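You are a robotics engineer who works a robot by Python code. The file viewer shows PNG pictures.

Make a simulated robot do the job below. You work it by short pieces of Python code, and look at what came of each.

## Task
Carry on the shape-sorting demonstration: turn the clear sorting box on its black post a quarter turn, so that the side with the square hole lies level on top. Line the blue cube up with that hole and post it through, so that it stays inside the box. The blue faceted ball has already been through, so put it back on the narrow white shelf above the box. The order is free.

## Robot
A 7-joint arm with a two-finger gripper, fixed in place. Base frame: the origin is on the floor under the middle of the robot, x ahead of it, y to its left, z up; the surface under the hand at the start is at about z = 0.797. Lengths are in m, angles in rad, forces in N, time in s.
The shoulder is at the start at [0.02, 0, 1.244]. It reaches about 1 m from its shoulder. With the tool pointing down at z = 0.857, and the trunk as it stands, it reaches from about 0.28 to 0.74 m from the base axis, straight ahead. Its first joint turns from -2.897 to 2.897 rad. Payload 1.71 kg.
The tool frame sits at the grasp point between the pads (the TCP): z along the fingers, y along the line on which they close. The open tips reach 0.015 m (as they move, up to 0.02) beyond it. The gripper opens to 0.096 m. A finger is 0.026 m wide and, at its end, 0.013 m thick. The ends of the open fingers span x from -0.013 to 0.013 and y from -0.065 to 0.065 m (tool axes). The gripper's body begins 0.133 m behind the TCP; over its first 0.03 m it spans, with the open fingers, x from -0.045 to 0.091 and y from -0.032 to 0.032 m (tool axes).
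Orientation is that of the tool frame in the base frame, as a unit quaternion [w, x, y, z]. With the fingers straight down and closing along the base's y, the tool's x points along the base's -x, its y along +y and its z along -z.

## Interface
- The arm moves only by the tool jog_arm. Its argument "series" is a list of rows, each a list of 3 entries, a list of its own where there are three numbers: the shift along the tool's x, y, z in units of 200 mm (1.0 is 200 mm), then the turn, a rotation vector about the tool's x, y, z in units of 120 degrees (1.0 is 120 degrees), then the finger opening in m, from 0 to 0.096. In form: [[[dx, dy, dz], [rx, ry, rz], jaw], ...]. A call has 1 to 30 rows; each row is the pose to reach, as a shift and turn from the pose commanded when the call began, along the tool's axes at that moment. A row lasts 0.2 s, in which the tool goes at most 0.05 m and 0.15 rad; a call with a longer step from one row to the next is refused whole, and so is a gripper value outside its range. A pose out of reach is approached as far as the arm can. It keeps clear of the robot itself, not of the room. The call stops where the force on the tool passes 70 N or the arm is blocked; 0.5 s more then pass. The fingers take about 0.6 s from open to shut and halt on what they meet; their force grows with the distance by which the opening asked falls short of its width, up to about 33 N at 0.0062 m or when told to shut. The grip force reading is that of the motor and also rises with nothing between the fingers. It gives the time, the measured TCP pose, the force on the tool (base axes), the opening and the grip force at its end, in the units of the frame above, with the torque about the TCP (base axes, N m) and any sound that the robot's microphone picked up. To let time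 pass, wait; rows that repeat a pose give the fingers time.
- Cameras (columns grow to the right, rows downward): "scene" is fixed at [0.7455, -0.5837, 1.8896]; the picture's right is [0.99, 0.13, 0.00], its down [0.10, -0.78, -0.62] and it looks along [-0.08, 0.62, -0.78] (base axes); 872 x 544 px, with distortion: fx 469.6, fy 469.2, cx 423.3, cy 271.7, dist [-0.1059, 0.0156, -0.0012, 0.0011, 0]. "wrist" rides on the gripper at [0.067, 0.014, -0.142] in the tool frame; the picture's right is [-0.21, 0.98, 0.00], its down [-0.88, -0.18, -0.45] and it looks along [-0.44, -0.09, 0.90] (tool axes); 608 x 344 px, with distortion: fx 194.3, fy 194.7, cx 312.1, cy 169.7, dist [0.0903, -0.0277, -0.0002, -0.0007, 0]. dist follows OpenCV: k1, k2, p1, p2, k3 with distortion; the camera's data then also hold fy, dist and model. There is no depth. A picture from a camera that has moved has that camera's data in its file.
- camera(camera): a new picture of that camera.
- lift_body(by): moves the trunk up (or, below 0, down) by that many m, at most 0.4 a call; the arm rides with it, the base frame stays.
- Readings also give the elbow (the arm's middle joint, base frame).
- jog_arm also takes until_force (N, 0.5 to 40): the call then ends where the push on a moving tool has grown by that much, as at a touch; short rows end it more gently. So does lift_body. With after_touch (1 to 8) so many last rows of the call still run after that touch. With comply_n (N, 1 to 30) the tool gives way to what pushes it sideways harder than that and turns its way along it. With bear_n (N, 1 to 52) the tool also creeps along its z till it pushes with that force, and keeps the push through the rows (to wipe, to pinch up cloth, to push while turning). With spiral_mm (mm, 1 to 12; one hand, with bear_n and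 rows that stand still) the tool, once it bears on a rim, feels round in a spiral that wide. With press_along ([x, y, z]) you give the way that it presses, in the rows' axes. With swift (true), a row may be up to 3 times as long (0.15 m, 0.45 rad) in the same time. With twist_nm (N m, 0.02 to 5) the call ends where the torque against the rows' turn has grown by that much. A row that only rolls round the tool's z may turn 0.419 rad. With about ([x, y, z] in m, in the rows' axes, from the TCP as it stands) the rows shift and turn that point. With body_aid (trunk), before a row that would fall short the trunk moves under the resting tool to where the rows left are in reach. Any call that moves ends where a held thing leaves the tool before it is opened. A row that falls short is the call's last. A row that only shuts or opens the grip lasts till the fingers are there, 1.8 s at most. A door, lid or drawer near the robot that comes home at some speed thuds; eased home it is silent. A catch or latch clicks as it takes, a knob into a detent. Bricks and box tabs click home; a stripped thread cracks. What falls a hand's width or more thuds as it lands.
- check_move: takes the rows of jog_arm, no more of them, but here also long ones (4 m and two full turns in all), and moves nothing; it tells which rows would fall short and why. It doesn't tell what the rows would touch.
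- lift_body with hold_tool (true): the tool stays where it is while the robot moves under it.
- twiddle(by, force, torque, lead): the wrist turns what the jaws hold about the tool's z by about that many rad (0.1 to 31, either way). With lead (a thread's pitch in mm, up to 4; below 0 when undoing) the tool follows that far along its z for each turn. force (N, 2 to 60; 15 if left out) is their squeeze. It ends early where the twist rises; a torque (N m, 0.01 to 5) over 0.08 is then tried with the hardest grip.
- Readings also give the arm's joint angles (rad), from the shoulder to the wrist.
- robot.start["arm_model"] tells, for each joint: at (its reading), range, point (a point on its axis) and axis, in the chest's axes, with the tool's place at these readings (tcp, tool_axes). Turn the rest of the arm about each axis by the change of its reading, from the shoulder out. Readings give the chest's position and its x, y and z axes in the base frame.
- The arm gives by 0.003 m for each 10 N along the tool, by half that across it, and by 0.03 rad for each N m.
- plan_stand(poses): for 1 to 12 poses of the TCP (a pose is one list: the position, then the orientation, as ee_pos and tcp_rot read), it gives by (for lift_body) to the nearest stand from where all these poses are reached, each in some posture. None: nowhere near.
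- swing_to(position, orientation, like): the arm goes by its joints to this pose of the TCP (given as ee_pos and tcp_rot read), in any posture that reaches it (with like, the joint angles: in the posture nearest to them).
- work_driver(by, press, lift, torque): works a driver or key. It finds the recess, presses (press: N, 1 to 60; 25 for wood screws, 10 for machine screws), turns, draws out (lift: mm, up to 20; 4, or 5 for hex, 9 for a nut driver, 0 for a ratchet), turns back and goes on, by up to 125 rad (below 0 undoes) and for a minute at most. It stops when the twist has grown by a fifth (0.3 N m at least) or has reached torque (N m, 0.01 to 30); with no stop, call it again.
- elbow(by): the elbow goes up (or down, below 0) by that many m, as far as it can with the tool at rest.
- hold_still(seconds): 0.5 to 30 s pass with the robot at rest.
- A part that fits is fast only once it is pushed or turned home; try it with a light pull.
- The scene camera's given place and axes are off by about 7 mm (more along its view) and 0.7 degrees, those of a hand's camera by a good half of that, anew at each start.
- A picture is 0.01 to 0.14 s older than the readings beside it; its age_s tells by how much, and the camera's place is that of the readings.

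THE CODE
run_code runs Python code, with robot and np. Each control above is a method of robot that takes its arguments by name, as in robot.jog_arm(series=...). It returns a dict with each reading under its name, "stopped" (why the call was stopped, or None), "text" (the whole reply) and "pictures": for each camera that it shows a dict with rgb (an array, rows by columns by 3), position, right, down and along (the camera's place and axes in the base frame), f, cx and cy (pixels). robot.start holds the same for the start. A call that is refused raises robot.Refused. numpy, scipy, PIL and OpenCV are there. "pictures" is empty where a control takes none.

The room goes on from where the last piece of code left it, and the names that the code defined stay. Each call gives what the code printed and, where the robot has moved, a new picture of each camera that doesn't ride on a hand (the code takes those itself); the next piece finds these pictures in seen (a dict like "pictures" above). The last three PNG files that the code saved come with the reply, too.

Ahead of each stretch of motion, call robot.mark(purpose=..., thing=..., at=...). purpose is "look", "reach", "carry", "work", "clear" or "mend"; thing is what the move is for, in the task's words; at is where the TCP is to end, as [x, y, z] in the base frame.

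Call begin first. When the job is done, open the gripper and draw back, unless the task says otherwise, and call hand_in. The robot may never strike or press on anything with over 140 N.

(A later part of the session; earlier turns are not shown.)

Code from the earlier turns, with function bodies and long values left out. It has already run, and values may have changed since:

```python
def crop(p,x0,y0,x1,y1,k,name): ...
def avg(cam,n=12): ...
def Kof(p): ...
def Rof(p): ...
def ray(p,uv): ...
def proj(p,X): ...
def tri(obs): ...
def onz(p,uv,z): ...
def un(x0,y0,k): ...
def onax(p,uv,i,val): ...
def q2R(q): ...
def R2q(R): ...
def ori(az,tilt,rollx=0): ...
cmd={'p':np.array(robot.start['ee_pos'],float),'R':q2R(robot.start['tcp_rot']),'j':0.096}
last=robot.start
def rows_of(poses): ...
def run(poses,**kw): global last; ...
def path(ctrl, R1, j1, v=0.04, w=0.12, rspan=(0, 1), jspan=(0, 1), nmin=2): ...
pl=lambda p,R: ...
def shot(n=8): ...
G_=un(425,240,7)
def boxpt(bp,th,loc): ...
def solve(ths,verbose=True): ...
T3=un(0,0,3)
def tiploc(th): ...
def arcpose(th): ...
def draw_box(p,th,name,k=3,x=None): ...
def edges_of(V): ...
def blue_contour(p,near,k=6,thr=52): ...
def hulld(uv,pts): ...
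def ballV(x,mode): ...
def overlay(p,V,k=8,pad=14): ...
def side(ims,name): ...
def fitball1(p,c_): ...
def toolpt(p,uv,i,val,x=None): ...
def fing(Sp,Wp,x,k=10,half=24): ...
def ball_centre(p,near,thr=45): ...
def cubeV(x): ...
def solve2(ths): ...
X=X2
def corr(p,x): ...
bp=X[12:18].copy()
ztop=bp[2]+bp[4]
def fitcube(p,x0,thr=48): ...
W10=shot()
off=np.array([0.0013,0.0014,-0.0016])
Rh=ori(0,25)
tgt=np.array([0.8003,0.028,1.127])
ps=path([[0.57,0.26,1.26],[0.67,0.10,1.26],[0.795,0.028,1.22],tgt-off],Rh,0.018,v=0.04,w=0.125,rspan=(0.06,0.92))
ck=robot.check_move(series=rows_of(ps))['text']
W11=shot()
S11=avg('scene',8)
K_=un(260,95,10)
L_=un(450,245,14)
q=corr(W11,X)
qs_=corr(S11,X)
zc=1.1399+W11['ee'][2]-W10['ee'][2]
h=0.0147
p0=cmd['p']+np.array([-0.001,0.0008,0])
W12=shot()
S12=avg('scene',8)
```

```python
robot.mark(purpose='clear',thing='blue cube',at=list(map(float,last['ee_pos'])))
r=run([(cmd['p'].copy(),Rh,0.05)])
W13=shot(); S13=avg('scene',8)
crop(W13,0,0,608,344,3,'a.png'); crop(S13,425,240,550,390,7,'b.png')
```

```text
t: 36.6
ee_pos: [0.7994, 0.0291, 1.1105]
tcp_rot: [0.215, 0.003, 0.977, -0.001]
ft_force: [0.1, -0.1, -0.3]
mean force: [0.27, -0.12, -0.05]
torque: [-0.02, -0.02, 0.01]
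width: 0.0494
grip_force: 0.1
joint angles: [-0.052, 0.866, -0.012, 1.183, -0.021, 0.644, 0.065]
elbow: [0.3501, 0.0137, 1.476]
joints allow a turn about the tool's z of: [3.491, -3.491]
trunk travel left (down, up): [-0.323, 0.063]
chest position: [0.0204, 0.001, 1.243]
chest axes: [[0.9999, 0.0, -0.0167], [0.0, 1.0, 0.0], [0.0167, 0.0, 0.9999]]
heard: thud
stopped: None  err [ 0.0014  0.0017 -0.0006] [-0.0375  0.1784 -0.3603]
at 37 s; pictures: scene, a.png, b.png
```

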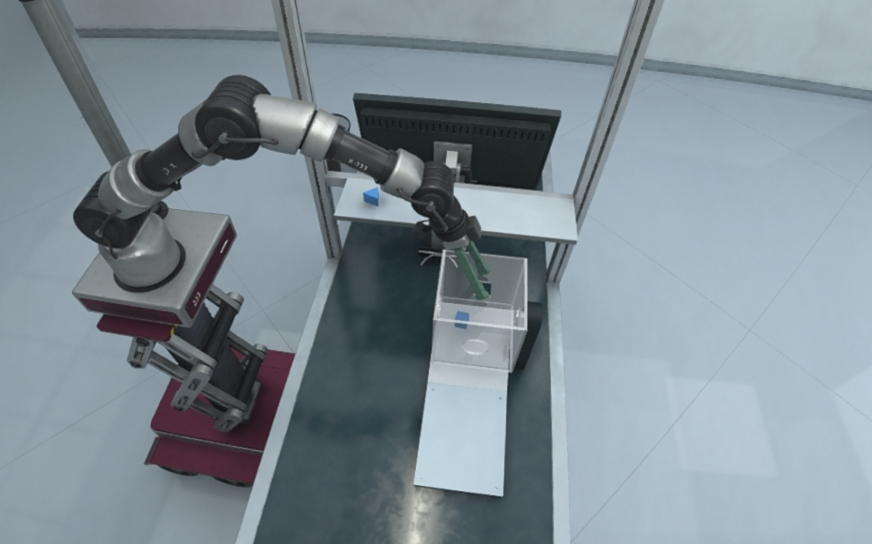

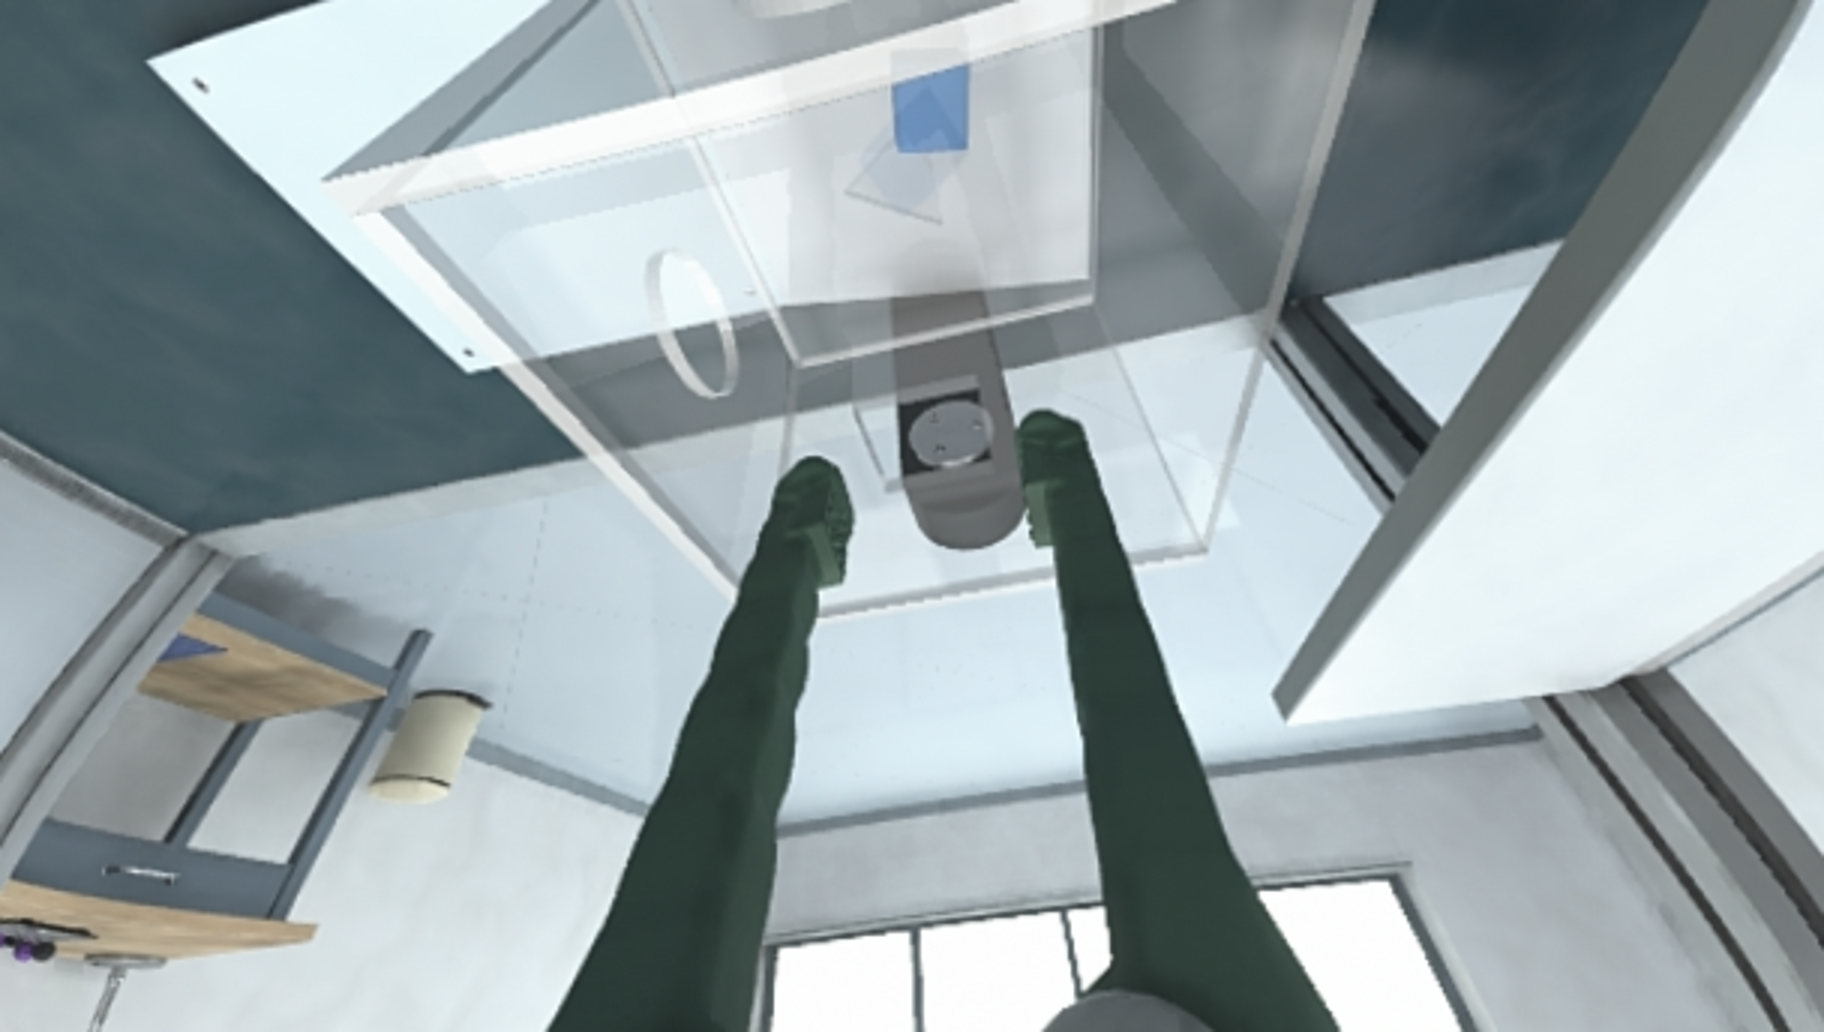

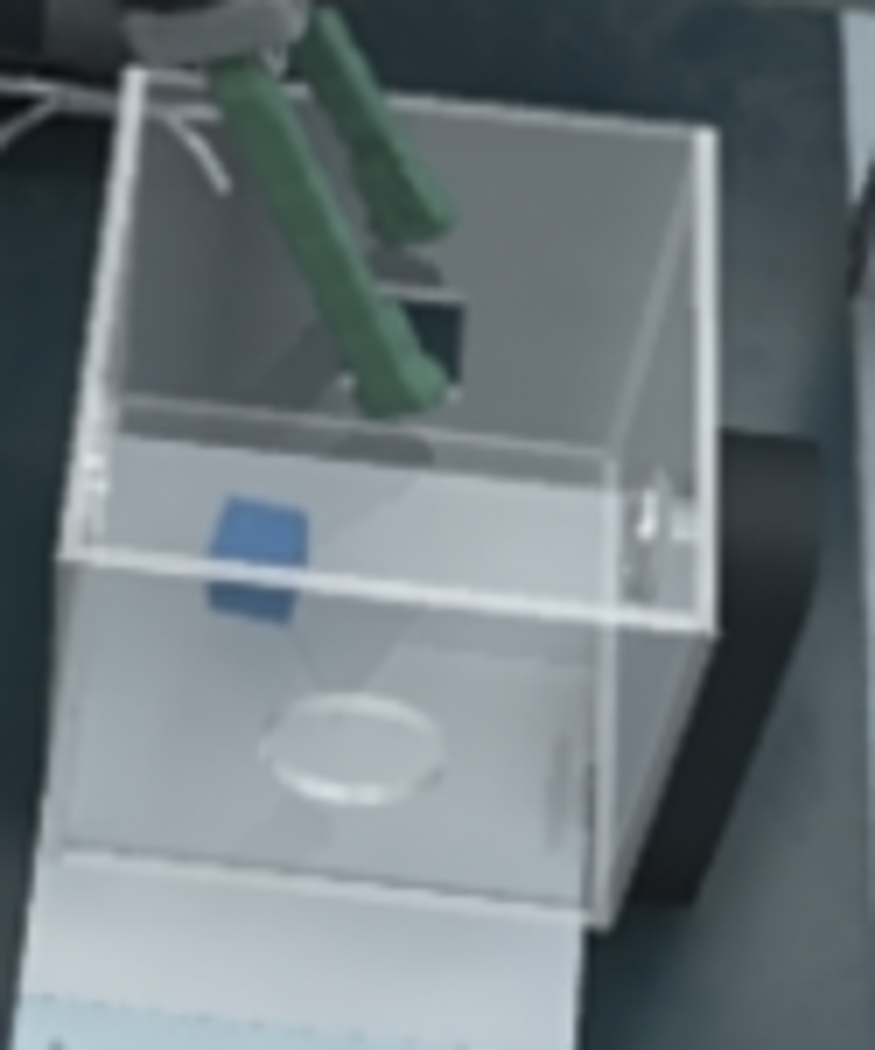

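```python
end=np.array([0.68,-0.01,1.27])
ps=path([[0.78,0.027,1.19],end],Rh,0.096,v=0.04,jspan=(0.1,0.7))
robot.mark(purpose='clear',thing='clear sorting box',at=list(map(float,end)))
r=run(ps)
W14=shot(); S14=avg('scene',8)
draw_box(W14,np.pi/2,'a.png'); crop(S14,425,240,550,390,7,'b.png'); crop(S14,330,130,500,250,7,'c.png')
```

```text
t: 38.9
ee_pos: [0.6803, -0.0093, 1.2696]
tcp_rot: [0.218, 0.001, 0.976, 0.0]
ft_force: [0.6, -0.5, -0.4]
torque: [0.0, -0.01, 0.0]
width: 0.0955
grip_force: 0.0
joint angles: [0.023, 0.414, 0.01, 1.525, 0.002, 0.747, -0.014]
elbow: [0.2149, -0.0057, 1.5985]
joints allow a turn about the tool's z of: [3.665, -3.665]
trunk travel left (down, up): [-0.323, 0.063]
chest position: [0.0204, 0.001, 1.243]
chest axes: [[0.9999, 0.0, -0.0167], [0.0, 1.0, 0.0], [0.0167, 0.0, 0.9999]]
stopped: None  err [ 0.0003  0.0007 -0.0004] [ 0.0248 -0.1819 -0.1119]
at 39 s; pictures: scene, a.png, b.png, c.png
```

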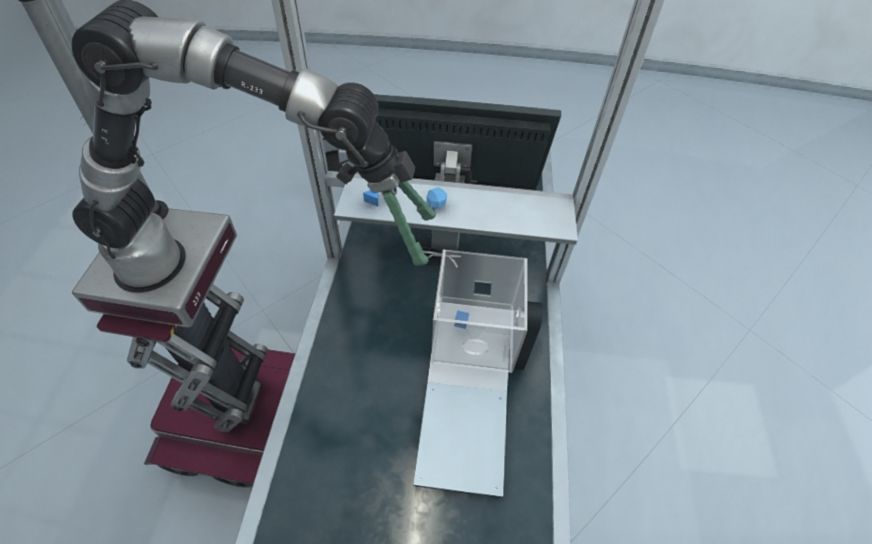

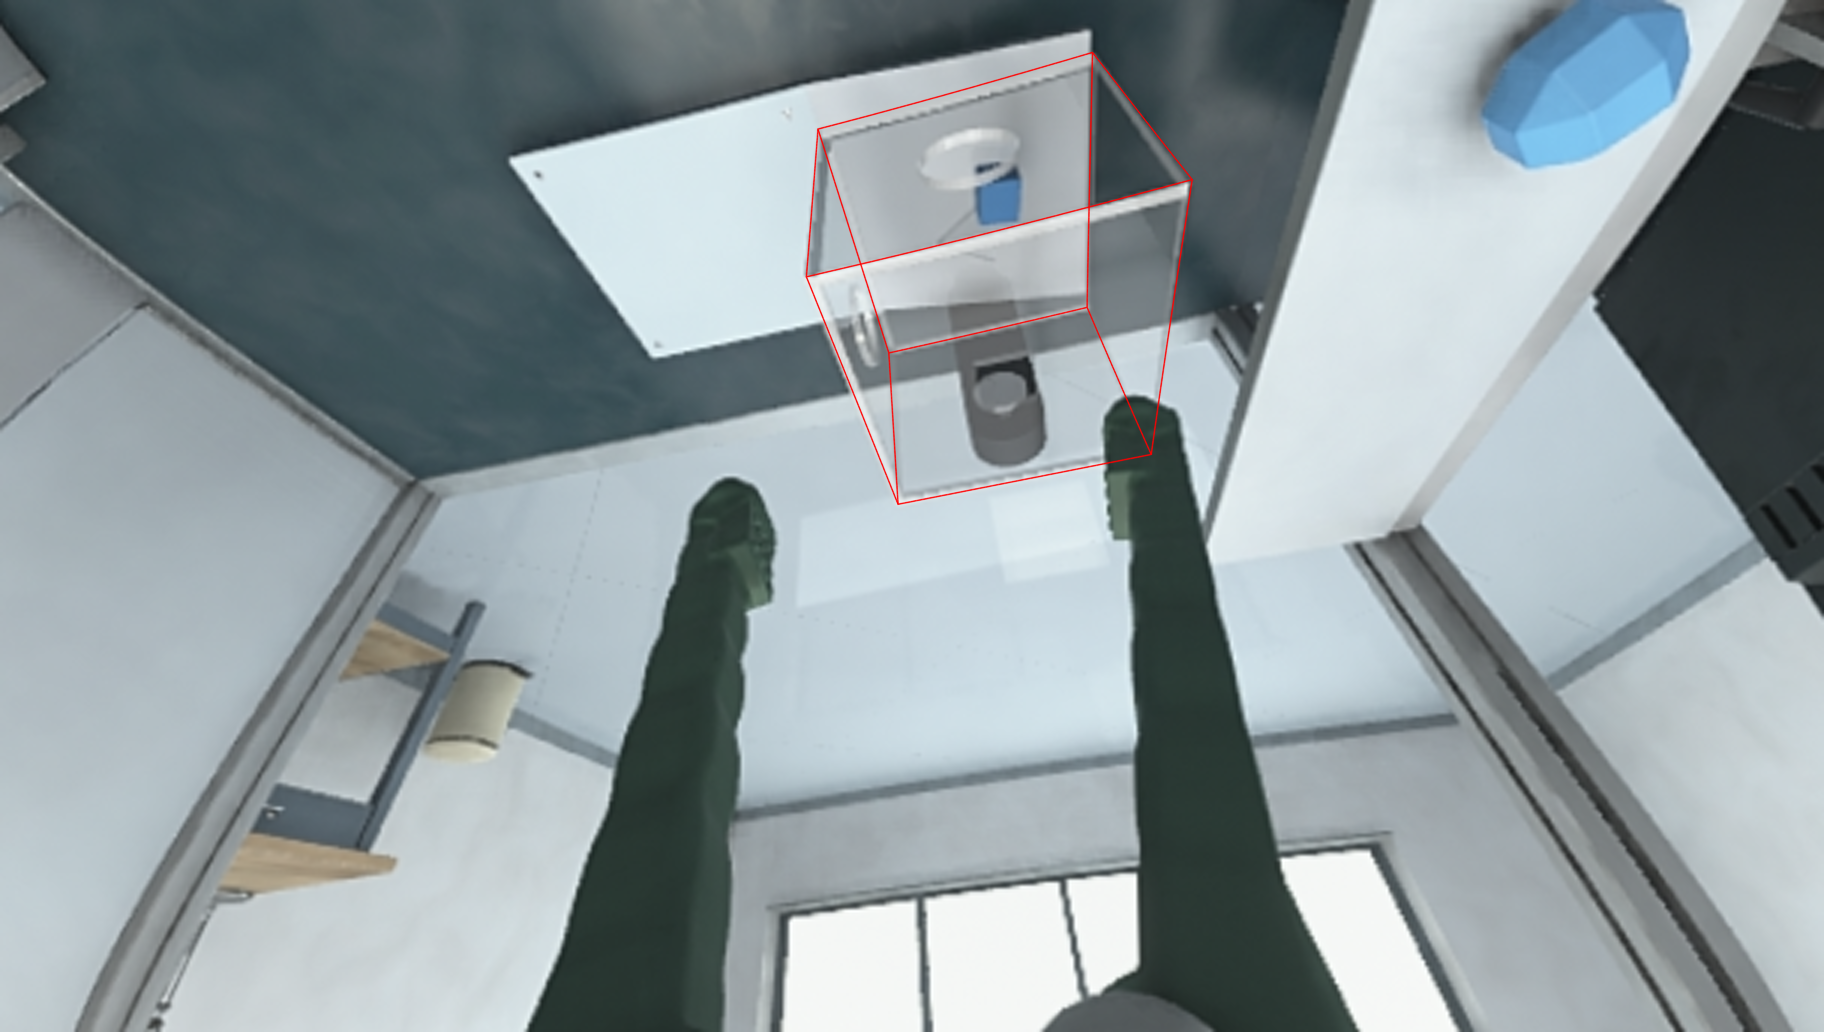

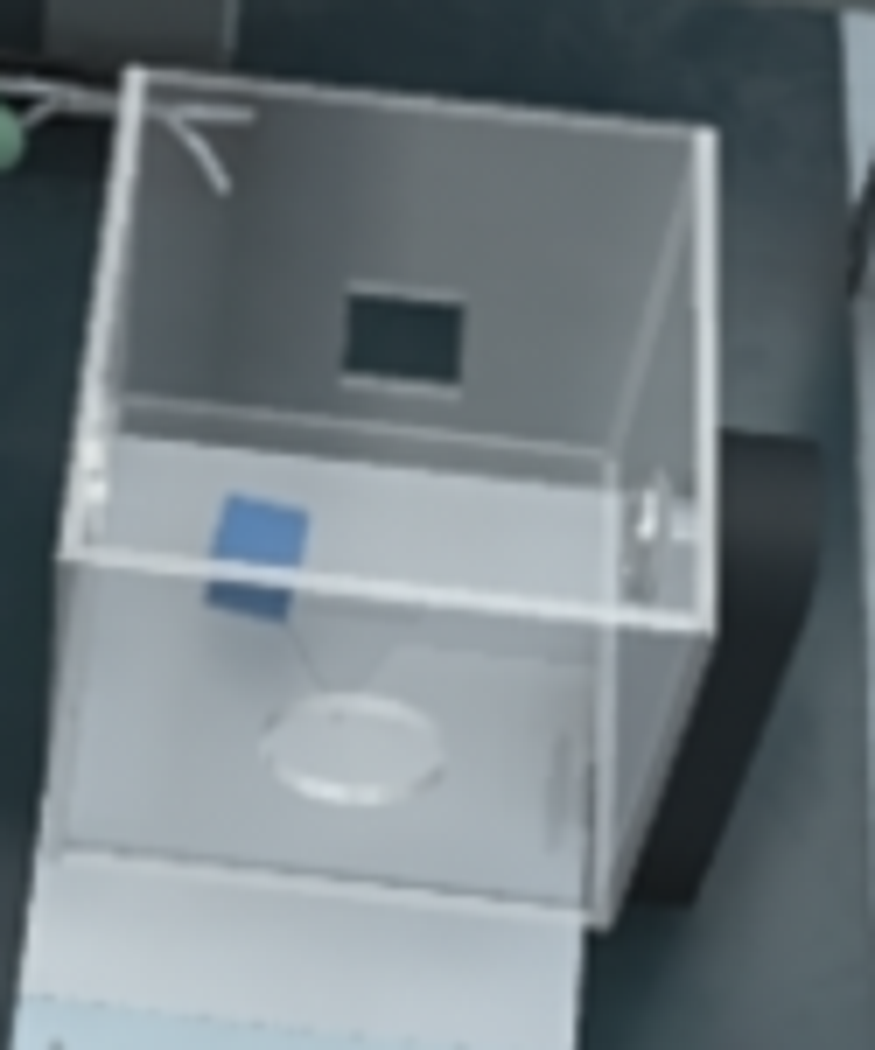

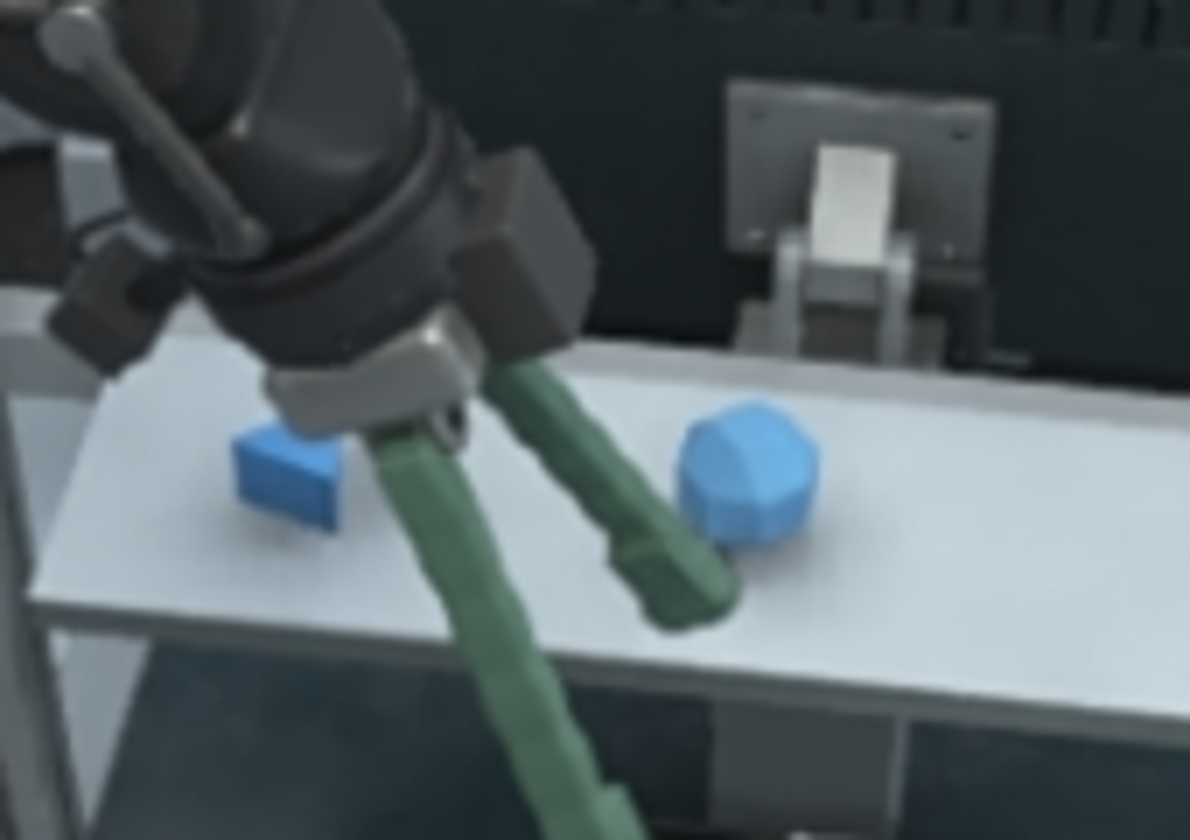

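```python
print(tri([(corr(S14,X),G_(258,558)),(corr(W14,X),T3(998,193))]),'box from',bp[:3]-[bp[3],bp[4],bp[4]],'to',bp[:3]+[bp[3],bp[4],bp[4]])
```

```text
(array([0.7687, 0.0508, 0.9185]), [0.0003, 0.0003]) box from [ 0.7088 -0.0667  0.8969] to [0.8974 0.1237 1.0873]
at 39 s; pictures: none, as the robot has not moved
```

Request:
hand_in()

```text
Handed in.
```

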